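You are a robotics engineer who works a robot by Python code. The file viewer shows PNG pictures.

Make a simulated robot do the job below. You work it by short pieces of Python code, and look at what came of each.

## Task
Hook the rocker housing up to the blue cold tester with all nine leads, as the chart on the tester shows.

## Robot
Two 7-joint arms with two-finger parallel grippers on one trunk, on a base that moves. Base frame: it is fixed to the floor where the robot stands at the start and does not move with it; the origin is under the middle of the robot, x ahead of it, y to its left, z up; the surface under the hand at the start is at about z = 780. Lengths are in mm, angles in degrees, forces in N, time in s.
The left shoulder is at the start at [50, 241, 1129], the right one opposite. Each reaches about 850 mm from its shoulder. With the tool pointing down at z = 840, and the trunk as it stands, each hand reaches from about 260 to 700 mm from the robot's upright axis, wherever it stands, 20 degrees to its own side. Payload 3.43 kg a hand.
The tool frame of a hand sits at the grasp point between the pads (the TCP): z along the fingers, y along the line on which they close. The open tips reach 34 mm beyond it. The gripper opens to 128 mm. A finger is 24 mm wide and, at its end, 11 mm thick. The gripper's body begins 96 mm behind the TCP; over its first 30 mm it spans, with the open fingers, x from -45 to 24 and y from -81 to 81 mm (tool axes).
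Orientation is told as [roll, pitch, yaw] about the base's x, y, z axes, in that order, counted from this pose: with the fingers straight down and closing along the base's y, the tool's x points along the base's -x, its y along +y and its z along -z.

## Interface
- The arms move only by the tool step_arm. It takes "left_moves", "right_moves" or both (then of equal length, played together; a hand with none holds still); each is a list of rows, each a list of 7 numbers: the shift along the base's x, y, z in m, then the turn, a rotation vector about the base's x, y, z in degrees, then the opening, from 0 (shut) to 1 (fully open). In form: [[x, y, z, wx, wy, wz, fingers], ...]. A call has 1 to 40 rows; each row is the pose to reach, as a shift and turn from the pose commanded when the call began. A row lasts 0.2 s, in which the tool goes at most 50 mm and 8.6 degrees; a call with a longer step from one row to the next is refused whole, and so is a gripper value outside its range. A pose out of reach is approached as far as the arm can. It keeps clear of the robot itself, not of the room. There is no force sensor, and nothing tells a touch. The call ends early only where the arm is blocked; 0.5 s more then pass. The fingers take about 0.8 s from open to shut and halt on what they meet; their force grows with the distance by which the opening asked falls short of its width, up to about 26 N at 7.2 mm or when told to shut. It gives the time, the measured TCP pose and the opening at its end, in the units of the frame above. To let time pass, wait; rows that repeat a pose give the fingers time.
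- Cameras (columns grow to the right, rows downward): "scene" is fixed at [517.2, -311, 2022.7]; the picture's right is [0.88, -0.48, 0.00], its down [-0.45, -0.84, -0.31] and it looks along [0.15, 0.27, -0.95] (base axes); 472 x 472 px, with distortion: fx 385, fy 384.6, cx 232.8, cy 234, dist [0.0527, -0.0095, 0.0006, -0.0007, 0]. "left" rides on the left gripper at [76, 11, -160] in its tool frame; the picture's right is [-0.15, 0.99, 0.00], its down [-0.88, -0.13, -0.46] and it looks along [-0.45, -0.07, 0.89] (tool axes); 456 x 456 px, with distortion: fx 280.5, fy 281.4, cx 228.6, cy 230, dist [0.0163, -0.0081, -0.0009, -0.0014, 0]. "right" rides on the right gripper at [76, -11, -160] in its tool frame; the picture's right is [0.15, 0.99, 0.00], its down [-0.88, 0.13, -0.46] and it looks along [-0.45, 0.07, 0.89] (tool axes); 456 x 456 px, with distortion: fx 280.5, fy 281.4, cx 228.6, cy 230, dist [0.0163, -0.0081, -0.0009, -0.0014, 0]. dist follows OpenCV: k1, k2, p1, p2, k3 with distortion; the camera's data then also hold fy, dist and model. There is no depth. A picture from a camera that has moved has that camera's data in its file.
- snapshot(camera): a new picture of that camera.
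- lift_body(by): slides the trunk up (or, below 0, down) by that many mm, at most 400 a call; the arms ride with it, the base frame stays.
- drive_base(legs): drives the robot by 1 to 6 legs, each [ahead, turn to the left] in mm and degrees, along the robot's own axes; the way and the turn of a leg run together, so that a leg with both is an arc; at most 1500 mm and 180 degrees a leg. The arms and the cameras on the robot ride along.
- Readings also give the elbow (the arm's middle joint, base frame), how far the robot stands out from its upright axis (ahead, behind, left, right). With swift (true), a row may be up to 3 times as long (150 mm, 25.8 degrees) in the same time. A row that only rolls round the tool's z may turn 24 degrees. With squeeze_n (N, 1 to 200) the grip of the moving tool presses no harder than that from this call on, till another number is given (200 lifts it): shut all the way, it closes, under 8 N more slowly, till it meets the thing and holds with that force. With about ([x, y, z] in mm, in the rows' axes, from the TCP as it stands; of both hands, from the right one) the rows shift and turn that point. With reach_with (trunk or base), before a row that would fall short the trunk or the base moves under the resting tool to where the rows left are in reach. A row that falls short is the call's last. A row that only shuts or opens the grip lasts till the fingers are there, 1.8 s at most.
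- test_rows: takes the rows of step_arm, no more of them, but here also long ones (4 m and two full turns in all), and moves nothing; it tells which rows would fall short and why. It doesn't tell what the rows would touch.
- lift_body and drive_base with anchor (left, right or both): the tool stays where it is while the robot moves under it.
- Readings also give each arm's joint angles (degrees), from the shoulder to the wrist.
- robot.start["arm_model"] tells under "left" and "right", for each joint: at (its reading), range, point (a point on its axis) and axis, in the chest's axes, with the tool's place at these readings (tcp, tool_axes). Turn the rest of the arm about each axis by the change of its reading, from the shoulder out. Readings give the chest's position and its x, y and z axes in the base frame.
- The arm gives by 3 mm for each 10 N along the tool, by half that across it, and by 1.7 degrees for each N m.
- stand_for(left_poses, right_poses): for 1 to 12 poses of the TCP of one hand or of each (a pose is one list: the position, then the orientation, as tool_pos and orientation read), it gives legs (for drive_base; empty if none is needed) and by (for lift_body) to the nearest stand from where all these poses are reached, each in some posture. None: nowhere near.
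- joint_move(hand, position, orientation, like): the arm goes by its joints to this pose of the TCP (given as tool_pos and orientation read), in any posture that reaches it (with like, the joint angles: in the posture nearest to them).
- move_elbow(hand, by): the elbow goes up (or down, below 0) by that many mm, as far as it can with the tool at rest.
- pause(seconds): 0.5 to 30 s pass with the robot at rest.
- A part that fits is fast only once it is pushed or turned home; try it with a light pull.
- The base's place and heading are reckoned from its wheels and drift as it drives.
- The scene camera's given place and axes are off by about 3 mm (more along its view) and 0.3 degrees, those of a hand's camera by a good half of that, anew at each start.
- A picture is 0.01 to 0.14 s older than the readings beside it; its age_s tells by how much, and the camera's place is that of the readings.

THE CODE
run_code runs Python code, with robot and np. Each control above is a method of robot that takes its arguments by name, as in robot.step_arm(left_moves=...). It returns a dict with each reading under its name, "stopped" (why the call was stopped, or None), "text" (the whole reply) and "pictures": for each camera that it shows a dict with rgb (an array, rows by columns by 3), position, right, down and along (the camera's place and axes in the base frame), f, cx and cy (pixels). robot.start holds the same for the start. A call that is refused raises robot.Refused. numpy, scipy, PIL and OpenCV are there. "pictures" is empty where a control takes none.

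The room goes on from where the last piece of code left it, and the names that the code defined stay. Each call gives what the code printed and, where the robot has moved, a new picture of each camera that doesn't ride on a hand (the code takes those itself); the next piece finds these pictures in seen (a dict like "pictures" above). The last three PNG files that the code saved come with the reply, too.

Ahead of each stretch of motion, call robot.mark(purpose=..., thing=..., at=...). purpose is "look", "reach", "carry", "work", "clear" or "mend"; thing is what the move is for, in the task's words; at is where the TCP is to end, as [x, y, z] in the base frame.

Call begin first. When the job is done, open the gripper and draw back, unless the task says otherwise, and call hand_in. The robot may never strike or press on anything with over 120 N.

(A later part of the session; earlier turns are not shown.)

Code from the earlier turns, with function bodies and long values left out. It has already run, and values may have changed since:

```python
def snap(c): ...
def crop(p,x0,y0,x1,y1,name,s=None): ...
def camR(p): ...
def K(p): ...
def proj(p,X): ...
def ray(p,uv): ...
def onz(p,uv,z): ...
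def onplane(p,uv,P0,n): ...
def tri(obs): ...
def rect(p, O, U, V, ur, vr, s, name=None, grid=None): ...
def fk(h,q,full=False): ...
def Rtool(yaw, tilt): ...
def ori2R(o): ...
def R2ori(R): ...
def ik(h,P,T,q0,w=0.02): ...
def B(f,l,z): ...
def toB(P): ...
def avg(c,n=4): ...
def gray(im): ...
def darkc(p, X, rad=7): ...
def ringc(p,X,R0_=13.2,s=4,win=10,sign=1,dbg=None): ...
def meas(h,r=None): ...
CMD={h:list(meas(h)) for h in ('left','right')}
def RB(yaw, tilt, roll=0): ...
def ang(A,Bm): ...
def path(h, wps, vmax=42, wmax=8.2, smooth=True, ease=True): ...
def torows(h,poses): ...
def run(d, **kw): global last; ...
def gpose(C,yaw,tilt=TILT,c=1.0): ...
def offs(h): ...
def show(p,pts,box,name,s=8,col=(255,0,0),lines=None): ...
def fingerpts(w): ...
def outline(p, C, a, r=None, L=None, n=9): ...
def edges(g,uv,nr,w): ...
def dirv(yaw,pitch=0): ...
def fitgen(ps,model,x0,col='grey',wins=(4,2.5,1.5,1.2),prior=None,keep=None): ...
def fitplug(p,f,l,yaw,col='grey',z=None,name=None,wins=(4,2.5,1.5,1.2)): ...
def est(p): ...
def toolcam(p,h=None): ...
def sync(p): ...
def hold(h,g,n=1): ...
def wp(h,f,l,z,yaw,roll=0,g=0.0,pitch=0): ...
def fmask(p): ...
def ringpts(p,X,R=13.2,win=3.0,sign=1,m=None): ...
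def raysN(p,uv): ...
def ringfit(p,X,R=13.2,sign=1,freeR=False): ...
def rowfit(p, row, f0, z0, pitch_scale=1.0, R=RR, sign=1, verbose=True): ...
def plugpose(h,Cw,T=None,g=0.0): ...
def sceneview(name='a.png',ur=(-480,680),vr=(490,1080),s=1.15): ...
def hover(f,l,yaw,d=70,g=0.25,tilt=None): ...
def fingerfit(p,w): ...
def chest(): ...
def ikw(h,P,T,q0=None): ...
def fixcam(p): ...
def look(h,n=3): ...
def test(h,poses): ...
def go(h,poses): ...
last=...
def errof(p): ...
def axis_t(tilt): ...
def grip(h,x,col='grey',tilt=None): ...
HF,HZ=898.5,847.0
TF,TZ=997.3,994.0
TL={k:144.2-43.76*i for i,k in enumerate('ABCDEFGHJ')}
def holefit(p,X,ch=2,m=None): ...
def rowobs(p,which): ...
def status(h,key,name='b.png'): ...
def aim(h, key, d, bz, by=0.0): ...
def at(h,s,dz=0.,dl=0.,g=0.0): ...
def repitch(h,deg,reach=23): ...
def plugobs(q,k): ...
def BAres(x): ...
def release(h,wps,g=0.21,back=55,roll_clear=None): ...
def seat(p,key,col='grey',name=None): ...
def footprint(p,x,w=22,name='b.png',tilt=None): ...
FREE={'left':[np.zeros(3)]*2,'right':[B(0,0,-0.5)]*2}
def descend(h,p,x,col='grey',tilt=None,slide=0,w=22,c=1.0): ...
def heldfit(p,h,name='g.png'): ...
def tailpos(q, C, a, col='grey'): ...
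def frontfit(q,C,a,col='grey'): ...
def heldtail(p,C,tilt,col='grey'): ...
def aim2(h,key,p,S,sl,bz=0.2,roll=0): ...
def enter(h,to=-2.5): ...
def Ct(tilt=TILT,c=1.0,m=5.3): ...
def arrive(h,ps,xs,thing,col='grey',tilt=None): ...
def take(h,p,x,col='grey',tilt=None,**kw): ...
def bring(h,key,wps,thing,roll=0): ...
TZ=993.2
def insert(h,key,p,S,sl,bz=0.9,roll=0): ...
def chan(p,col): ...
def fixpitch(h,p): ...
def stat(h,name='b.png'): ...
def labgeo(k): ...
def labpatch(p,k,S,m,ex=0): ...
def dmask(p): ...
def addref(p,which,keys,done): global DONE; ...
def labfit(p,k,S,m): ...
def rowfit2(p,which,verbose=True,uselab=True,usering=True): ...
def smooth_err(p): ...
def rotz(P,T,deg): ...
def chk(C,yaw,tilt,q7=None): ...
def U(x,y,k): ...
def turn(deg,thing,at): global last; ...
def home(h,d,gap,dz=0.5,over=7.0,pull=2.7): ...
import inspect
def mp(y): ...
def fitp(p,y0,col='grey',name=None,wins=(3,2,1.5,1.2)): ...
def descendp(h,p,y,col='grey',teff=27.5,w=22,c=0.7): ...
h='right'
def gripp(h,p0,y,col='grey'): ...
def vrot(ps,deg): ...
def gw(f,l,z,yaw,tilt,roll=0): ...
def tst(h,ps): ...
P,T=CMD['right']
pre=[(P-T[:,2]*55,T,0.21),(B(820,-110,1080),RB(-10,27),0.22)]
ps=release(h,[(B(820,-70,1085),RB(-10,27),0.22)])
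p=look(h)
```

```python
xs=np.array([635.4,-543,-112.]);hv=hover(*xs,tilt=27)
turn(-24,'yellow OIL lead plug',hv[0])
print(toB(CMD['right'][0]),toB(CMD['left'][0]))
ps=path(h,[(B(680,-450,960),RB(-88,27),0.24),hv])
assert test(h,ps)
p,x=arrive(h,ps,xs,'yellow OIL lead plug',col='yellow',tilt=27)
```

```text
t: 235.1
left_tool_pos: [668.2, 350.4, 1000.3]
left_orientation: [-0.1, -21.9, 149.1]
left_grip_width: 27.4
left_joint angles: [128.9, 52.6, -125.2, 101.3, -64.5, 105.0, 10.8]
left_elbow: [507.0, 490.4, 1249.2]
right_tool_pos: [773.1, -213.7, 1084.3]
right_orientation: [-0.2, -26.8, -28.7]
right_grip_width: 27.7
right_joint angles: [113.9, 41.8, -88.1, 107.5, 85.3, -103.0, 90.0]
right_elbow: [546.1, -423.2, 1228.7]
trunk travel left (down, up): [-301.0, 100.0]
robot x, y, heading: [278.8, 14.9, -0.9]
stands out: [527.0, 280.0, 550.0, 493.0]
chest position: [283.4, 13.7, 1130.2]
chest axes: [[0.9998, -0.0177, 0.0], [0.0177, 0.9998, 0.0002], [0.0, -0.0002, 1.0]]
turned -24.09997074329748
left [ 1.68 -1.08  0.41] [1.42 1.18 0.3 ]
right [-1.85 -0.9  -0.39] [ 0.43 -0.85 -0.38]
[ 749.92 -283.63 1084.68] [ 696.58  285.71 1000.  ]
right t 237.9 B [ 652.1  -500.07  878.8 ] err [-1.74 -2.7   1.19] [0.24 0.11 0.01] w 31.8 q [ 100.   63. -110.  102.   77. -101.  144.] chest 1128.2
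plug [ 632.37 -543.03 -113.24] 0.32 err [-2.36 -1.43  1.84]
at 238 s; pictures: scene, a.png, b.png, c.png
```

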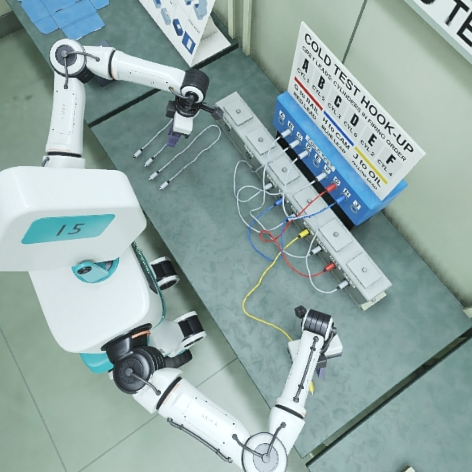

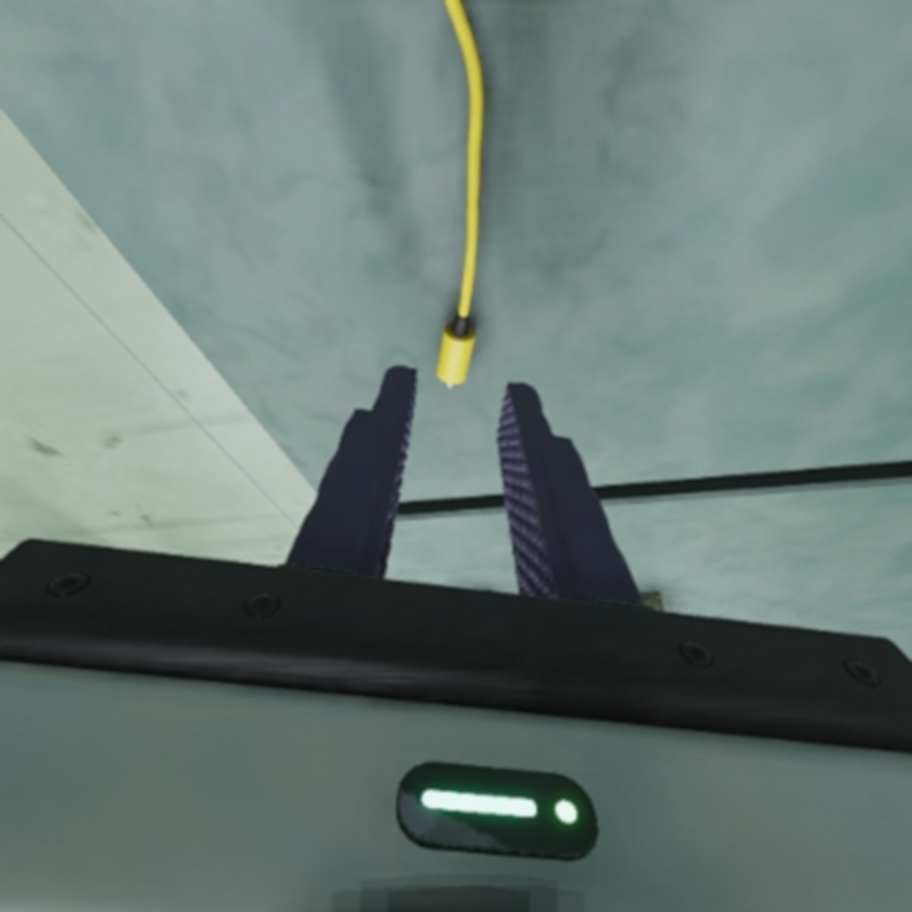

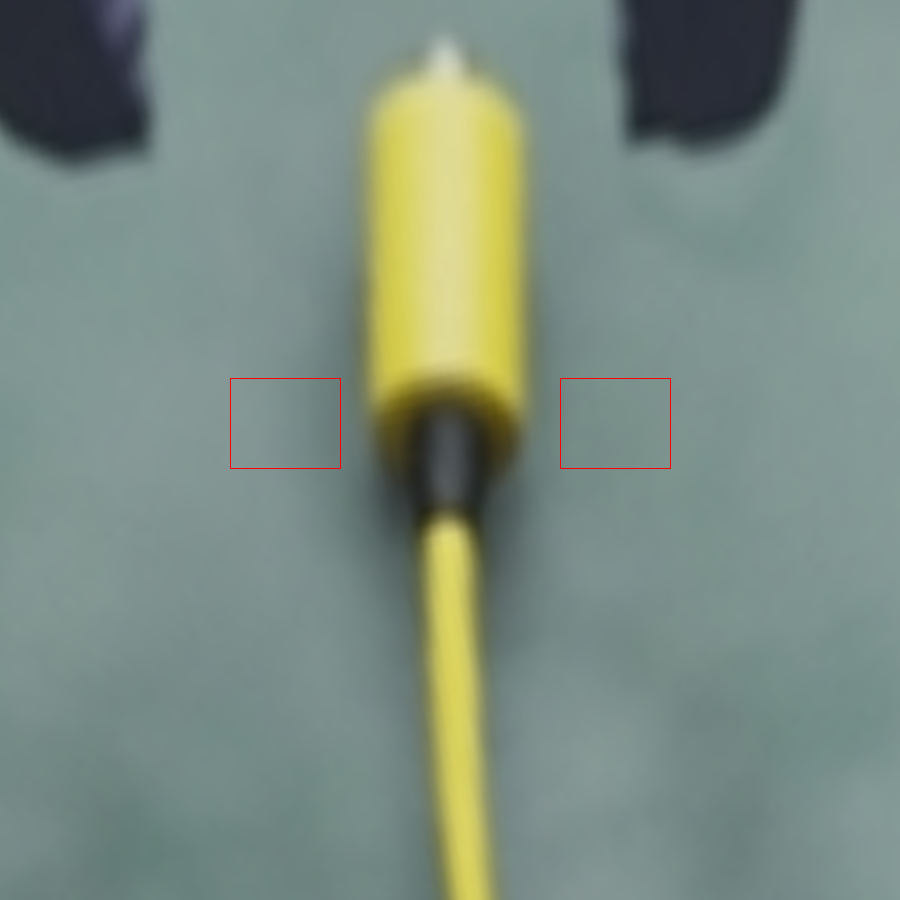

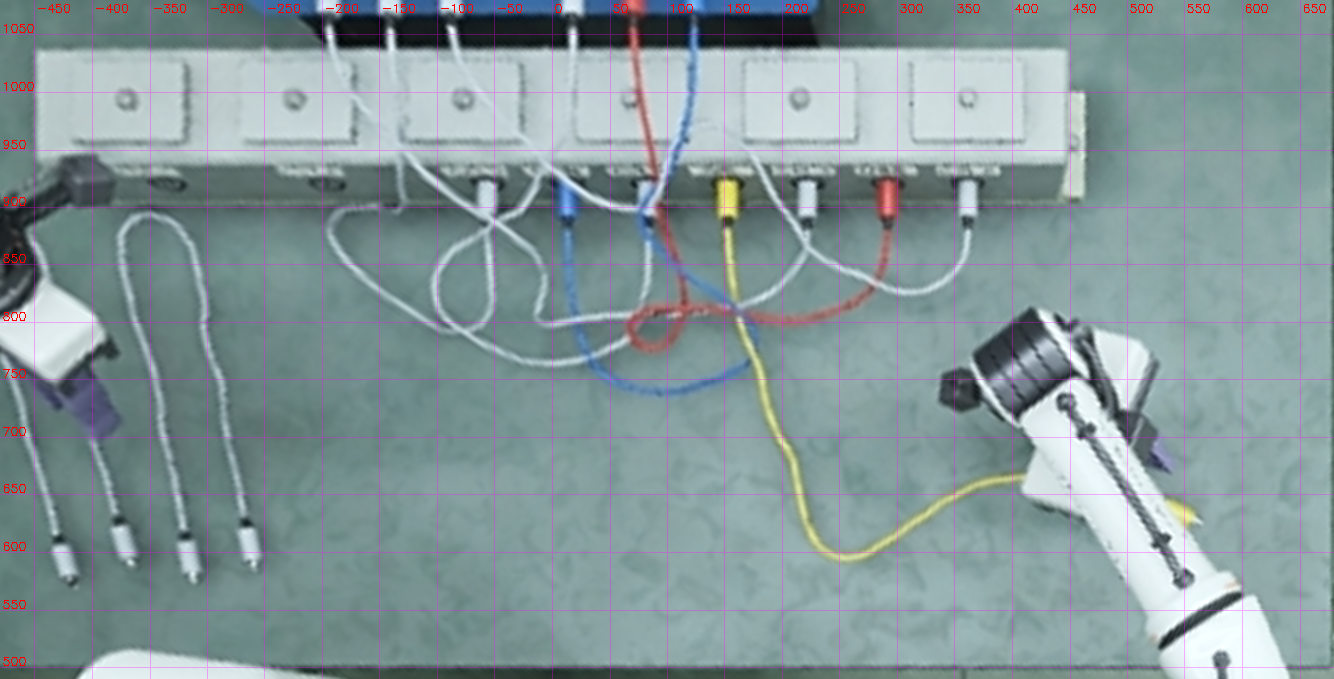

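```python
for p0 in(-4,0.5,4):
    print(fitp(p,[*x,p0],'yellow','a.png'))
print(smooth_err(p))
```

```text
(array([ 632.42, -542.84, -113.17,   -2.27]), 0.260567556740106)
(array([ 632.42, -542.82, -113.26,   -2.23]), 0.26061087588510357)
(array([ 632.41, -542.84, -113.17,   -2.24]), 0.26239828451467484)
(array([-1.42, -1.72,  1.16]), array([-1.18, -1.43,  0.96]))
at 238 s; pictures: a.png
```

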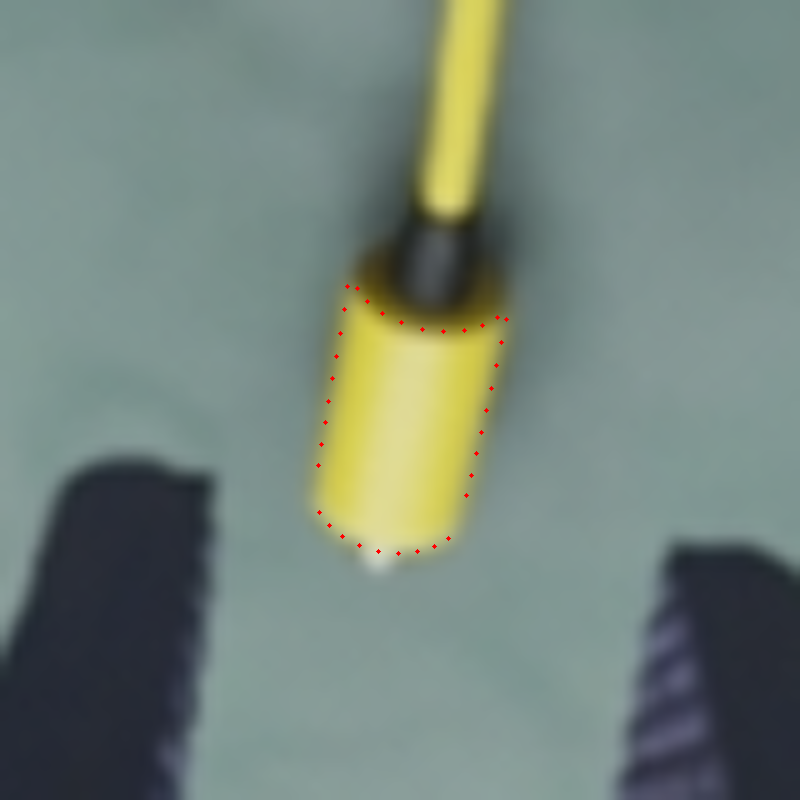

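```python
x2=take(h,p,x,col='yellow',tilt=27)
```

```text
right t 239.1 B [ 639.66 -525.83  816.2 ] err [-1.88 -0.59  1.92] [0.18 0.22 0.09] w 21.7 q [  92.   65. -112.   99.   72.  -92.  144.] chest 1128.3
plug [ 633.22 -542.42 -113.25] 0.24 in tool [-2.49  0.79 34.53] want [-2.25  0.   33.97] corner over bench 1.41
right t 239.6 B [ 641.94 -525.14  815.2 ] err [0.4  0.11 0.92] [0.18 0.22 0.09] w 13.5 q [  92.   65. -112.   99.   72.  -92.  144.] chest 1128.2
held {'C': array([-3.75,  0.  , 35.18]), 'tilt': 26.962992738758153, 'col': 'yellow', 'dy': np.float64(0.49505154267538254)} before [-2.5   0.79 34.54] fit [1.41 0.5 ] 0.14
held [-3.8   0.   35.08] tilt 27.39 tail 23.95 nose margin 7.22
at 240 s; pictures: scene, b.png, g.png
```

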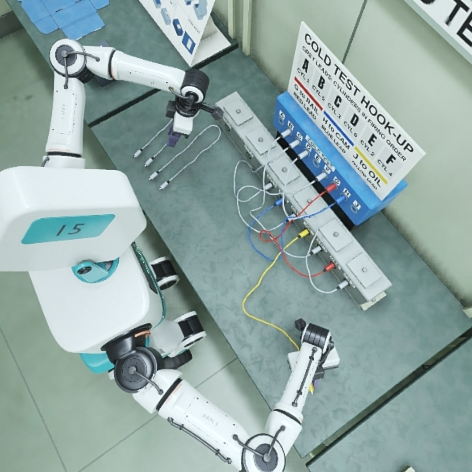

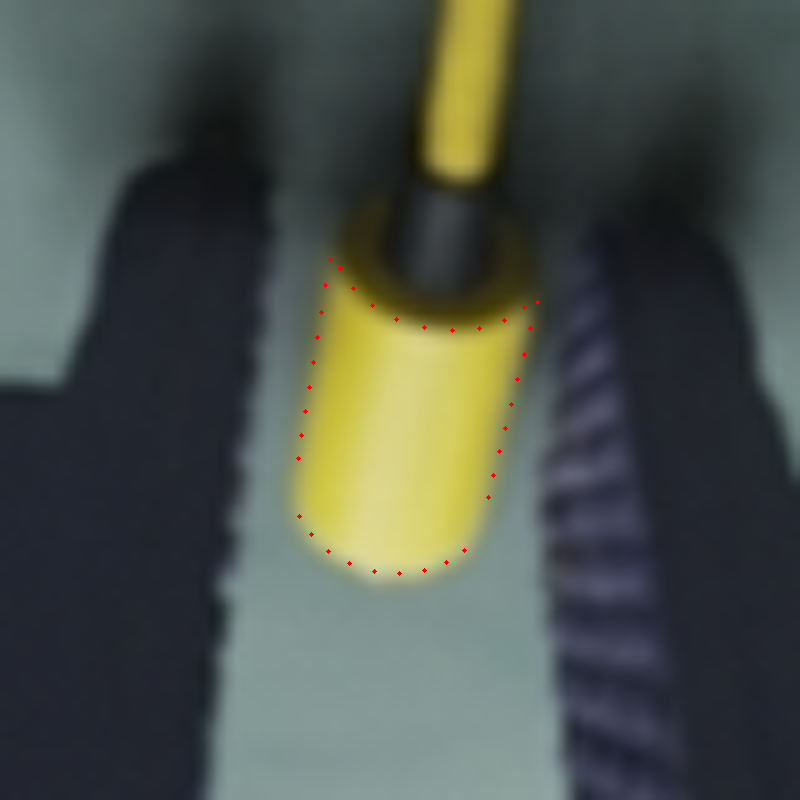

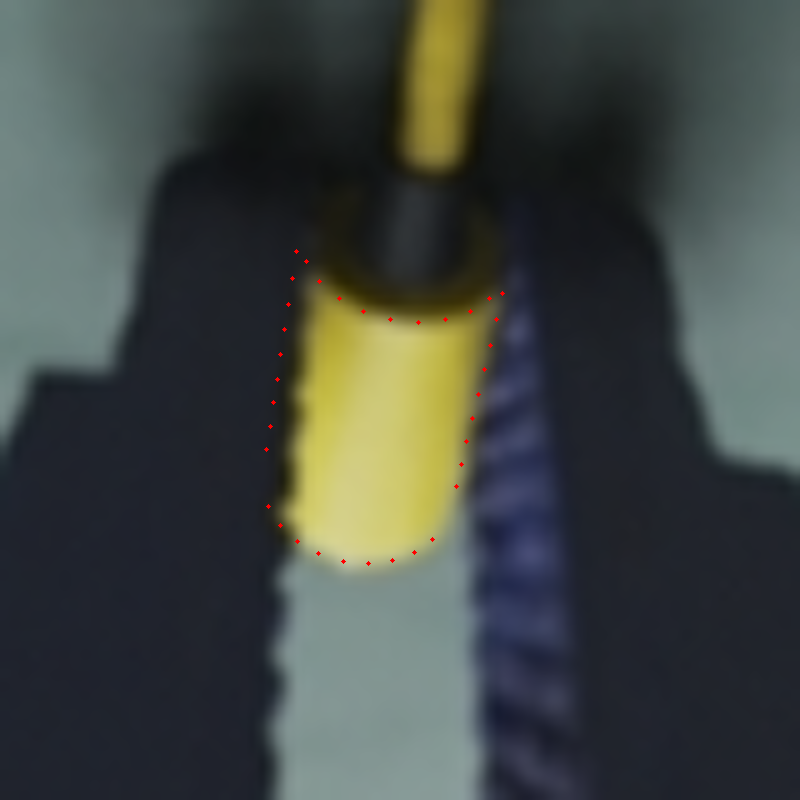

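```python
p,S,d,sl=bring(h,'J',[wp(h,638,-535,855,-109),wp(h,720,-400,980,-60),wp(h,865,-235,1028,-8)],'yellow lead to port J')
```

```text
right t 243.7 B [ 946.66 -207.73 1025.8 ] err [ 0.87 -1.85  2.  ] [-0.2   0.27  0.11] w 13.4 q [103.  18. -93.  61.  83. -76.  38.] chest 1129.9
held [-3.83  0.   35.2 ] tilt 27.03 tail 24.0 nose margin 7.27
rowfit [ 0.4  -1.24  0.24  0.01  0.03] [('E', 0.06), ('EL', 0.11), ('FL', 0.08), ('GL', 0.04)]
socket [ 998.7  -207.12  993.44] FACE-socket [-18.94  -0.5    2.56] slip [-0.12  0.53] err [ 0.4  -1.64  1.62] [-0.28  0.02  0.06]
at 244 s; pictures: scene, c.png, a.png, b.png
```

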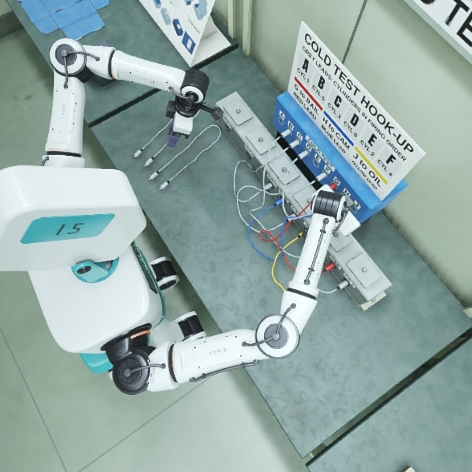

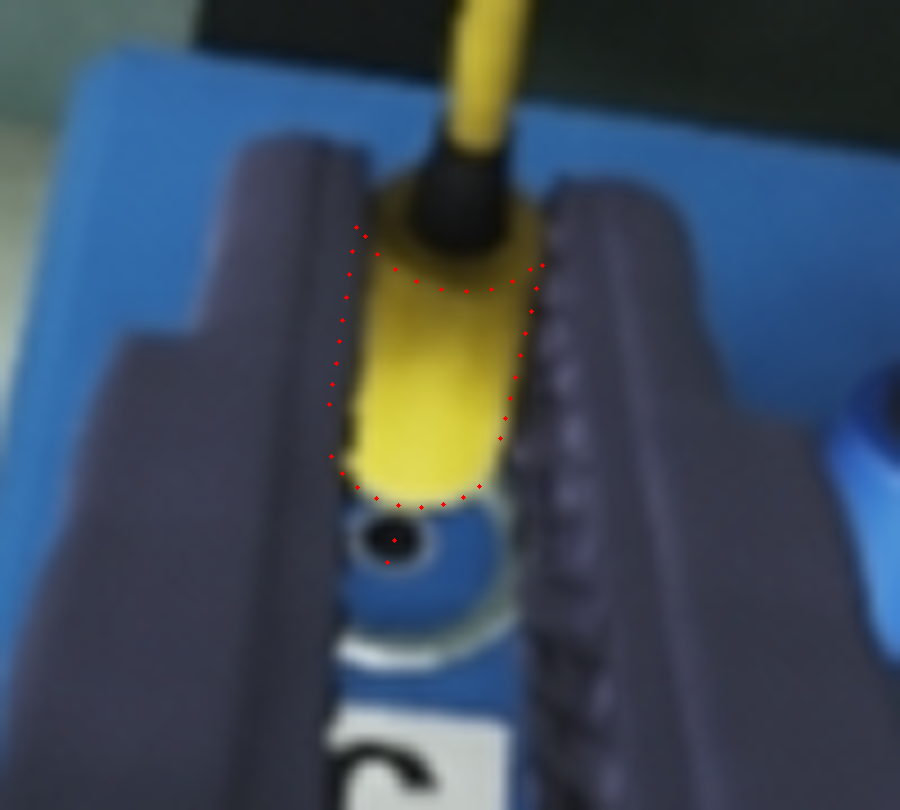

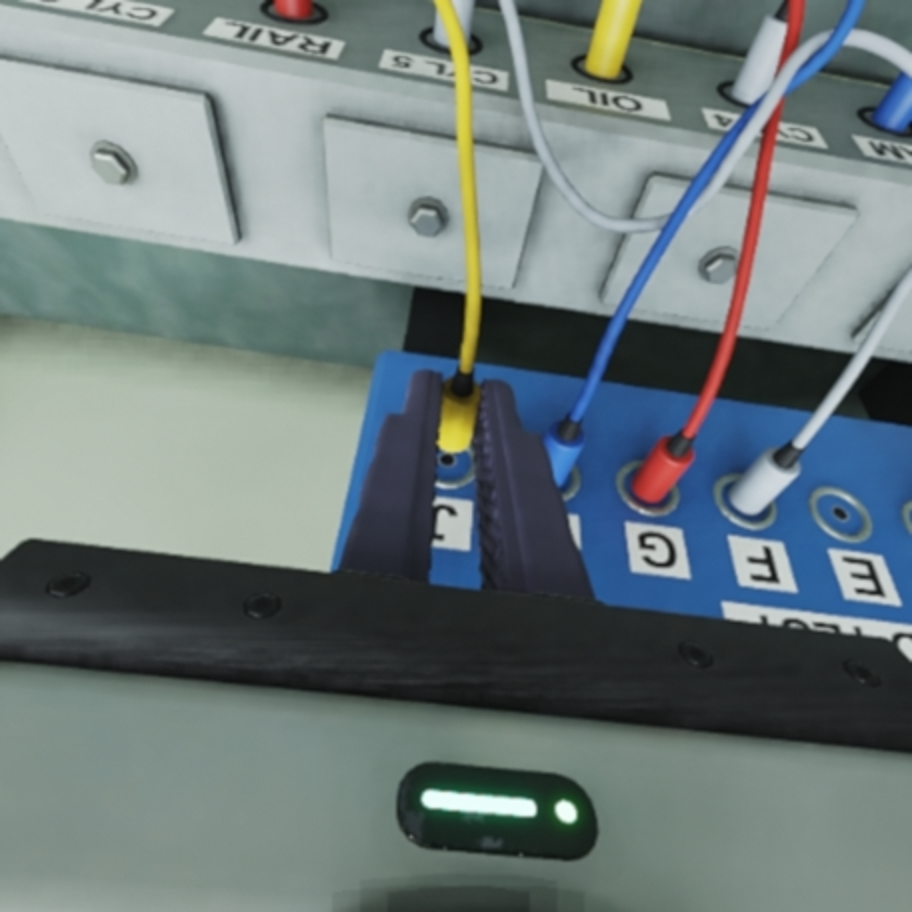

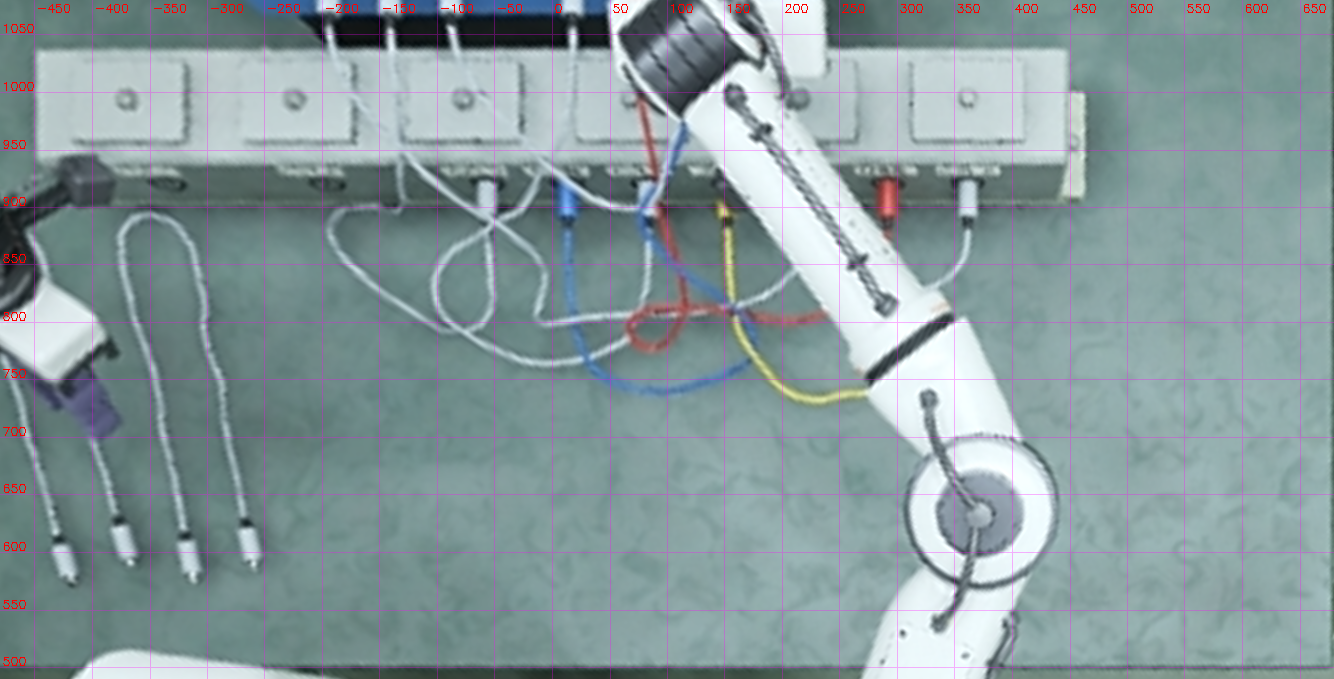

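```python
p,d,gap,ok=insert(h,'J',p,S,sl,bz=0.5);print(ok)
```

```text
aim d [-18.94   0.03   2.55]
right t 245.4 B [ 959.79 -206.94 1023.5 ] err [-2.62 -1.03  1.54] [-0.4   0.4   0.02] w 13.4 q [102.  15. -92.  54.  84. -76.  34.] chest 1129.4
rowfit [-1.04 -2.22 -1.63  0.05 -0.09] [('E', 0.06), ('EL', 0.12), ('FL', 0.02), ('GL', 0.13)]
socket [ 997.27 -208.1   991.55] FACE-socket [-6.04 -0.32  0.18] slip [0.06 0.62] err [-4.31 -2.24 -0.31] [-0.43  0.49 -0.13]
   gap by picture -5.77 pitch change -0.07
right t 246.8 B [ 964.52 -205.77 1022.8 ] err [2.87 0.13 1.16] [-0.36 -0.9  -0.13] w 13.4 q [102.  16. -92.  56.  83. -74.  35.] chest 1130.1
rowfit [ 1.21 -1.1   0.44  0.04  0.08] [('E', 0.07), ('EL', 0.18), ('FL', 0.01), ('GL', 0.01)]
socket [ 999.51 -206.98  993.66] FACE-socket [-0.68 -0.46  0.22] slip [0.04 0.66] err [ 3.35 -1.23  1.36] [-0.31 -0.87 -0.17]
   gap by picture -0.38 pitch change 0.43
True
at 247 s; pictures: scene, b.png
```

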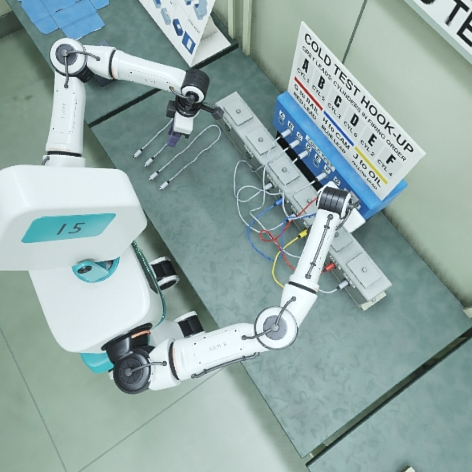

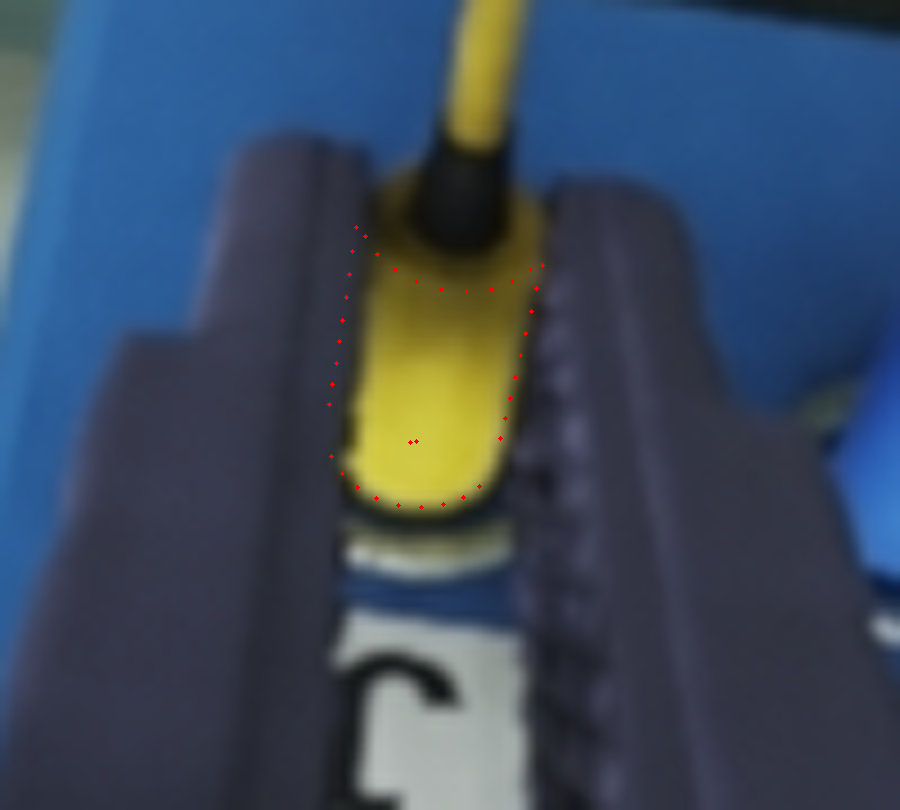

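```python
Sq=sceneview('a.png',ur=(-520,-100),vr=(540,940),s=2.4)
XS={}
for k,v in dict(G2b=(606,261,192),G2a=(594.6,314,193),G1b=(607.8,371,197),G1a=(591.5,422.5,198)).items():
    XS[k],e=fitplug(Sq,*v,wins=(1.5,1,1));print(k,XS[k],e)
hv=hover(*XS['G2b'],tilt=25)
psL=path('left',[hv]);print(len(psL),test('left',psL))
P,T=CMD['right']
psR=path('right',[(P-T[:,2]*55,T,0.21),(B(820,-260,1085),RB(-8,25),0.3),(B(640,-400,1060),RB(-20,15),0.5)]);print(len(psR),test('right',psR))
print(FREE['left'],FREE['right'])
```

```text
G2b [606.1  263.74 191.85] 0.37434491123326025
G2a [594.96 316.3  190.15] 0.24667064813819836
G1b [607.87 372.81 197.46] 0.21773581128619854
G1a [591.39 424.51 193.43] 0.36431766419999345
7 True
11 True
[array([0., 0., 0.]), array([0., 0., 0.])] [array([0., 0., 0.]), array([0., 0., 0.]), array([-1.85, -2.25,  1.51]), array([-2.24, -0.65,  1.69])]
at 247 s; pictures: scene, a.png
```

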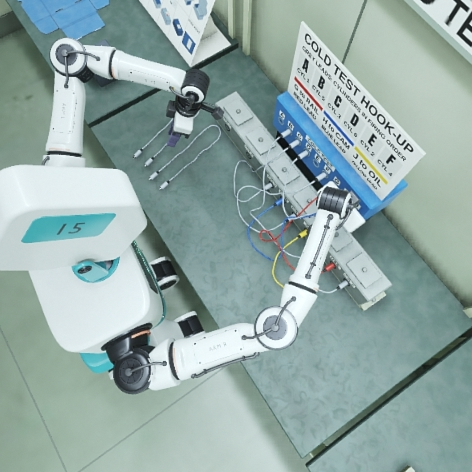

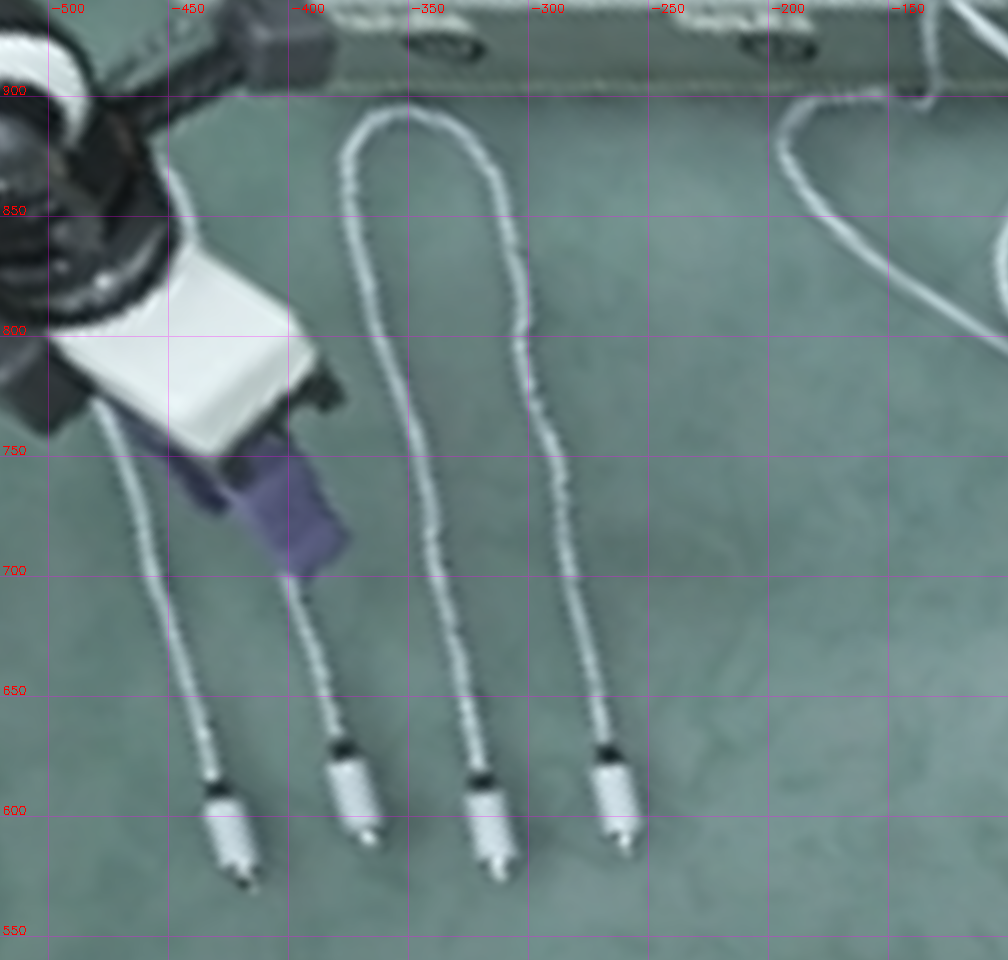

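```python
ps=release('right',[(B(820,-260,1085),RB(-8,25),0.3),(B(640,-400,1060),RB(-20,15),0.5)])
import shutil;shutil.copy('c.png','d.png')
run({'right':ps})
h='left';xs=XS['G2b']
p,x=arrive(h,path(h,[hover(*xs,tilt=25)]),xs,'grey lead for CYL 2',tilt=25)
```

```text
right t 247.5 B [ 960.35 -206.29 1022.4 ] err [-1.29 -0.38  0.76] [-0.21  0.32 -0.19] w 27.5 q [102.  16. -92.  55.  83. -75.  35.] chest 1130.0
seat J (array([-0.26, -0.01]), 0.04) err [-2.36 -1.92 -0.3 ]
right t 250.7 B [ 639.04 -400.44 1062.5 ] err [-0.96 -0.44  2.5 ] [0.1  0.39 0.2 ] w 64.2 q [ 117.   74.  -88.  120.   98. -103.   59.] chest 1132.6
left t 252.6 B [650.99 273.94 879.8 ] err [-0.25  0.73  0.97] [ 0.38  0.01 -0.02] w 31.3 q [ 111.   66. -123.  106.  -65.   89.   53.] chest 1131.6
plug [606.22 261.42 192.94] 0.25 err [ 0.74 -0.23  0.2 ]
at 253 s; pictures: scene, a.png, b.png, c.png
```

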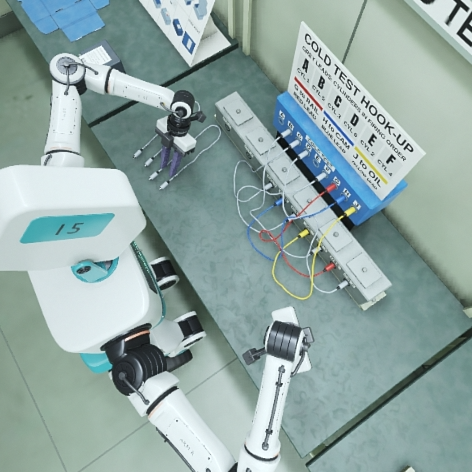

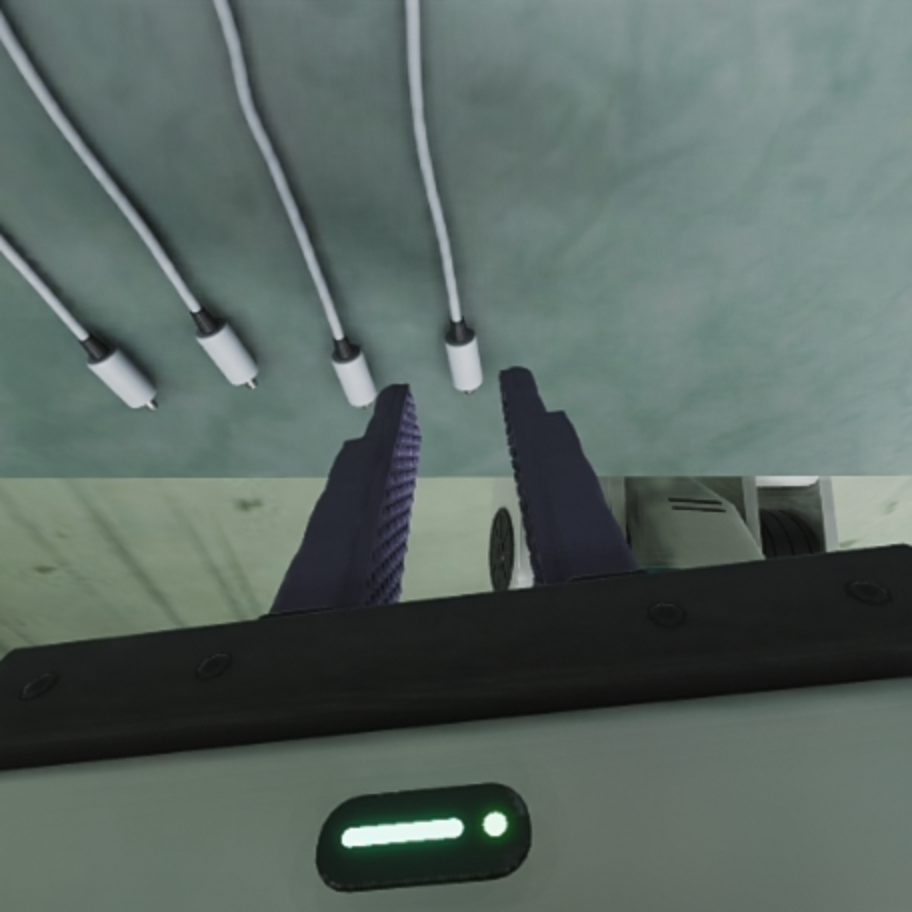

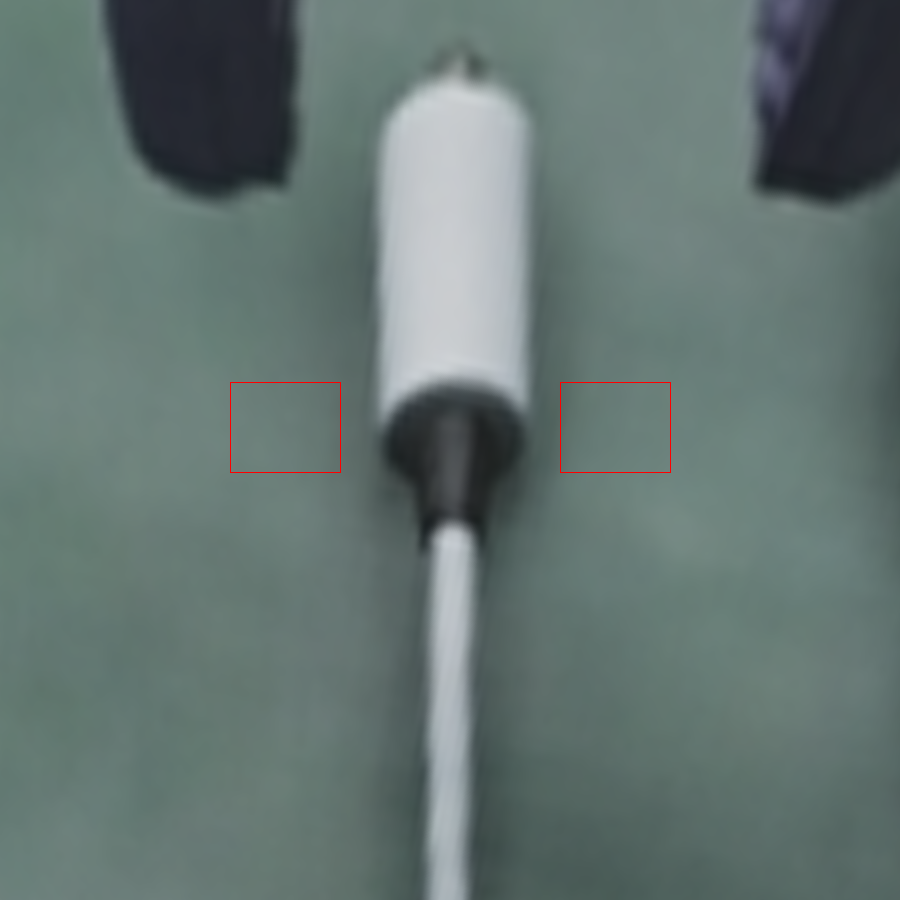

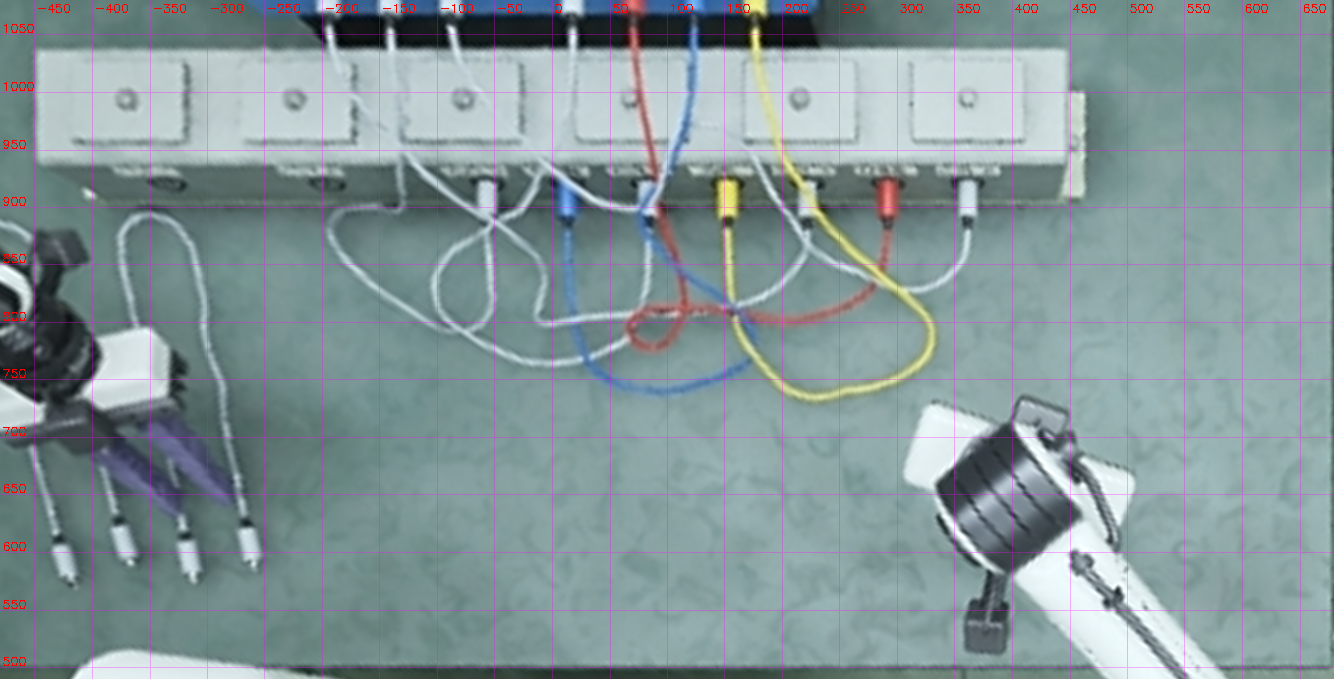

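```python
print(fitp(p,[*x,0.5]))
x2=take(h,p,x,tilt=25)
```

```text
(array([606.3 , 261.43, 192.88,  -0.88]), 0.23610927112809654)
left t 253.9 B [622.51 264.73 815.7 ] err [ 1.09 -0.62  0.69] [ 0.12 -0.07  0.2 ] w 22.2 q [ 103.   67. -124.  111.  -71.   80.   56.] chest 1128.2
plug [606.29 262.06 192.33] 0.24 in tool [-2.11 -0.76 33.6 ] want [-2.58  0.   33.62] corner over bench 1.16
left t 254.6 B [622.42 264.74 815.7 ] err [ 0.99 -0.62  0.69] [ 0.12 -0.07  0.2 ] w 13.7 q [ 103.   67. -124.  111.  -71.   80.   56.] chest 1128.2
held {'C': array([-2.36,  0.  , 33.71]), 'tilt': 25.03391125948981, 'col': 'grey', 'dy': np.float64(-0.48360190274127524)} before [-2.12 -0.76 33.6 ] fit [ 0.26 -0.48] 0.29
held [-2.43  0.   33.9 ] tilt 24.46 tail 23.65 nose margin 5.24
at 255 s; pictures: scene, b.png, g.png
```

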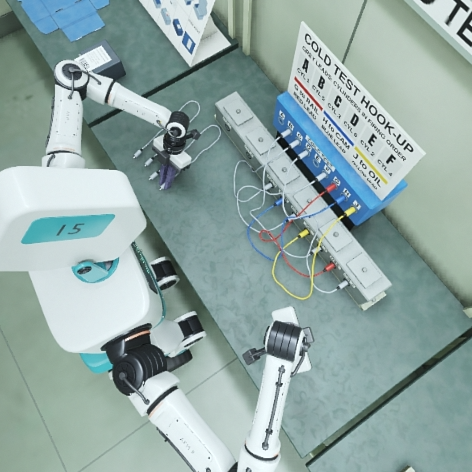

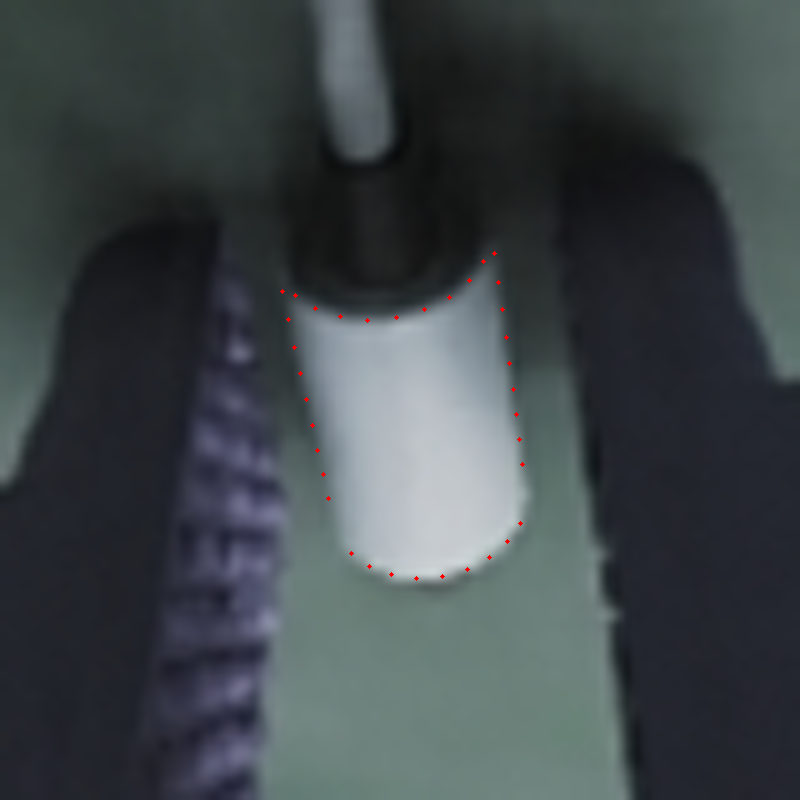

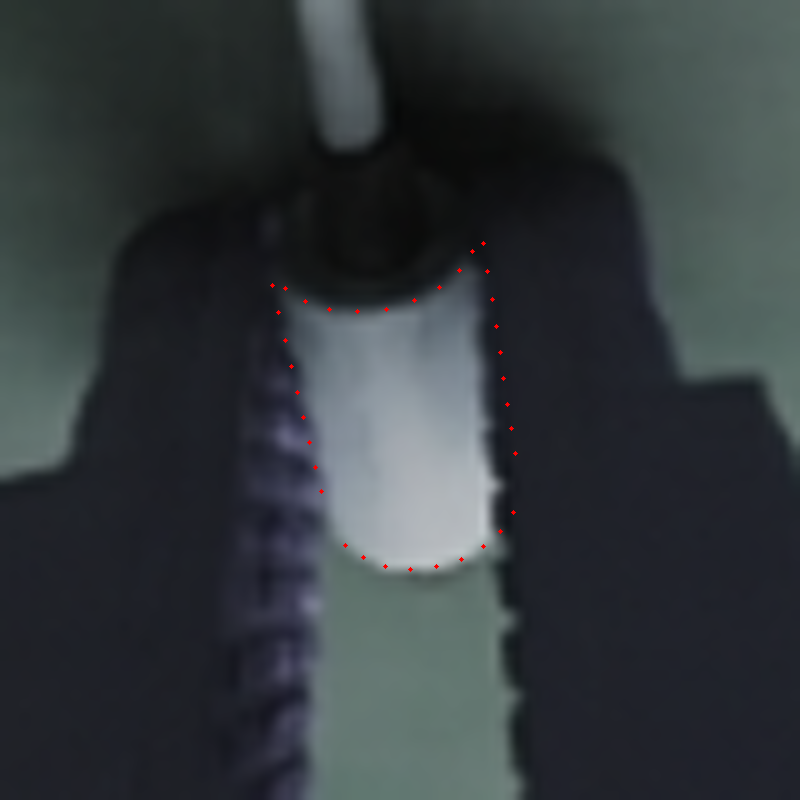

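```python
p,S,d,sl=bring(h,'2',[wp(h,614,255,850,184),wp(h,690,205,885,95),wp(h,785,172,872,10)],'grey lead to CYL 2')
```

```text
left t 260.2 B [849.71 167.53 876.3 ] err [-0.55  1.53 -1.75] [-0.36 -0.07  0.13] w 13.7 q [ 105.   47. -118.  106. -108.   62. -108.] chest 1131.9
held [-2.3   0.   33.74] tilt 24.82 tail 23.6 nose margin 5.08
rowfit [ 0.06 -0.15 -0.01  0.   -0.  ] [('1', 0.0)]
socket [899.26 165.85 846.99] FACE-socket [-18.06   0.48  -1.63] slip [-0.11 -0.42] err [ 0.82  0.51 -2.91] [-0.39 -0.18  0.04]
at 260 s; pictures: scene, c.png, a.png, b.png
```

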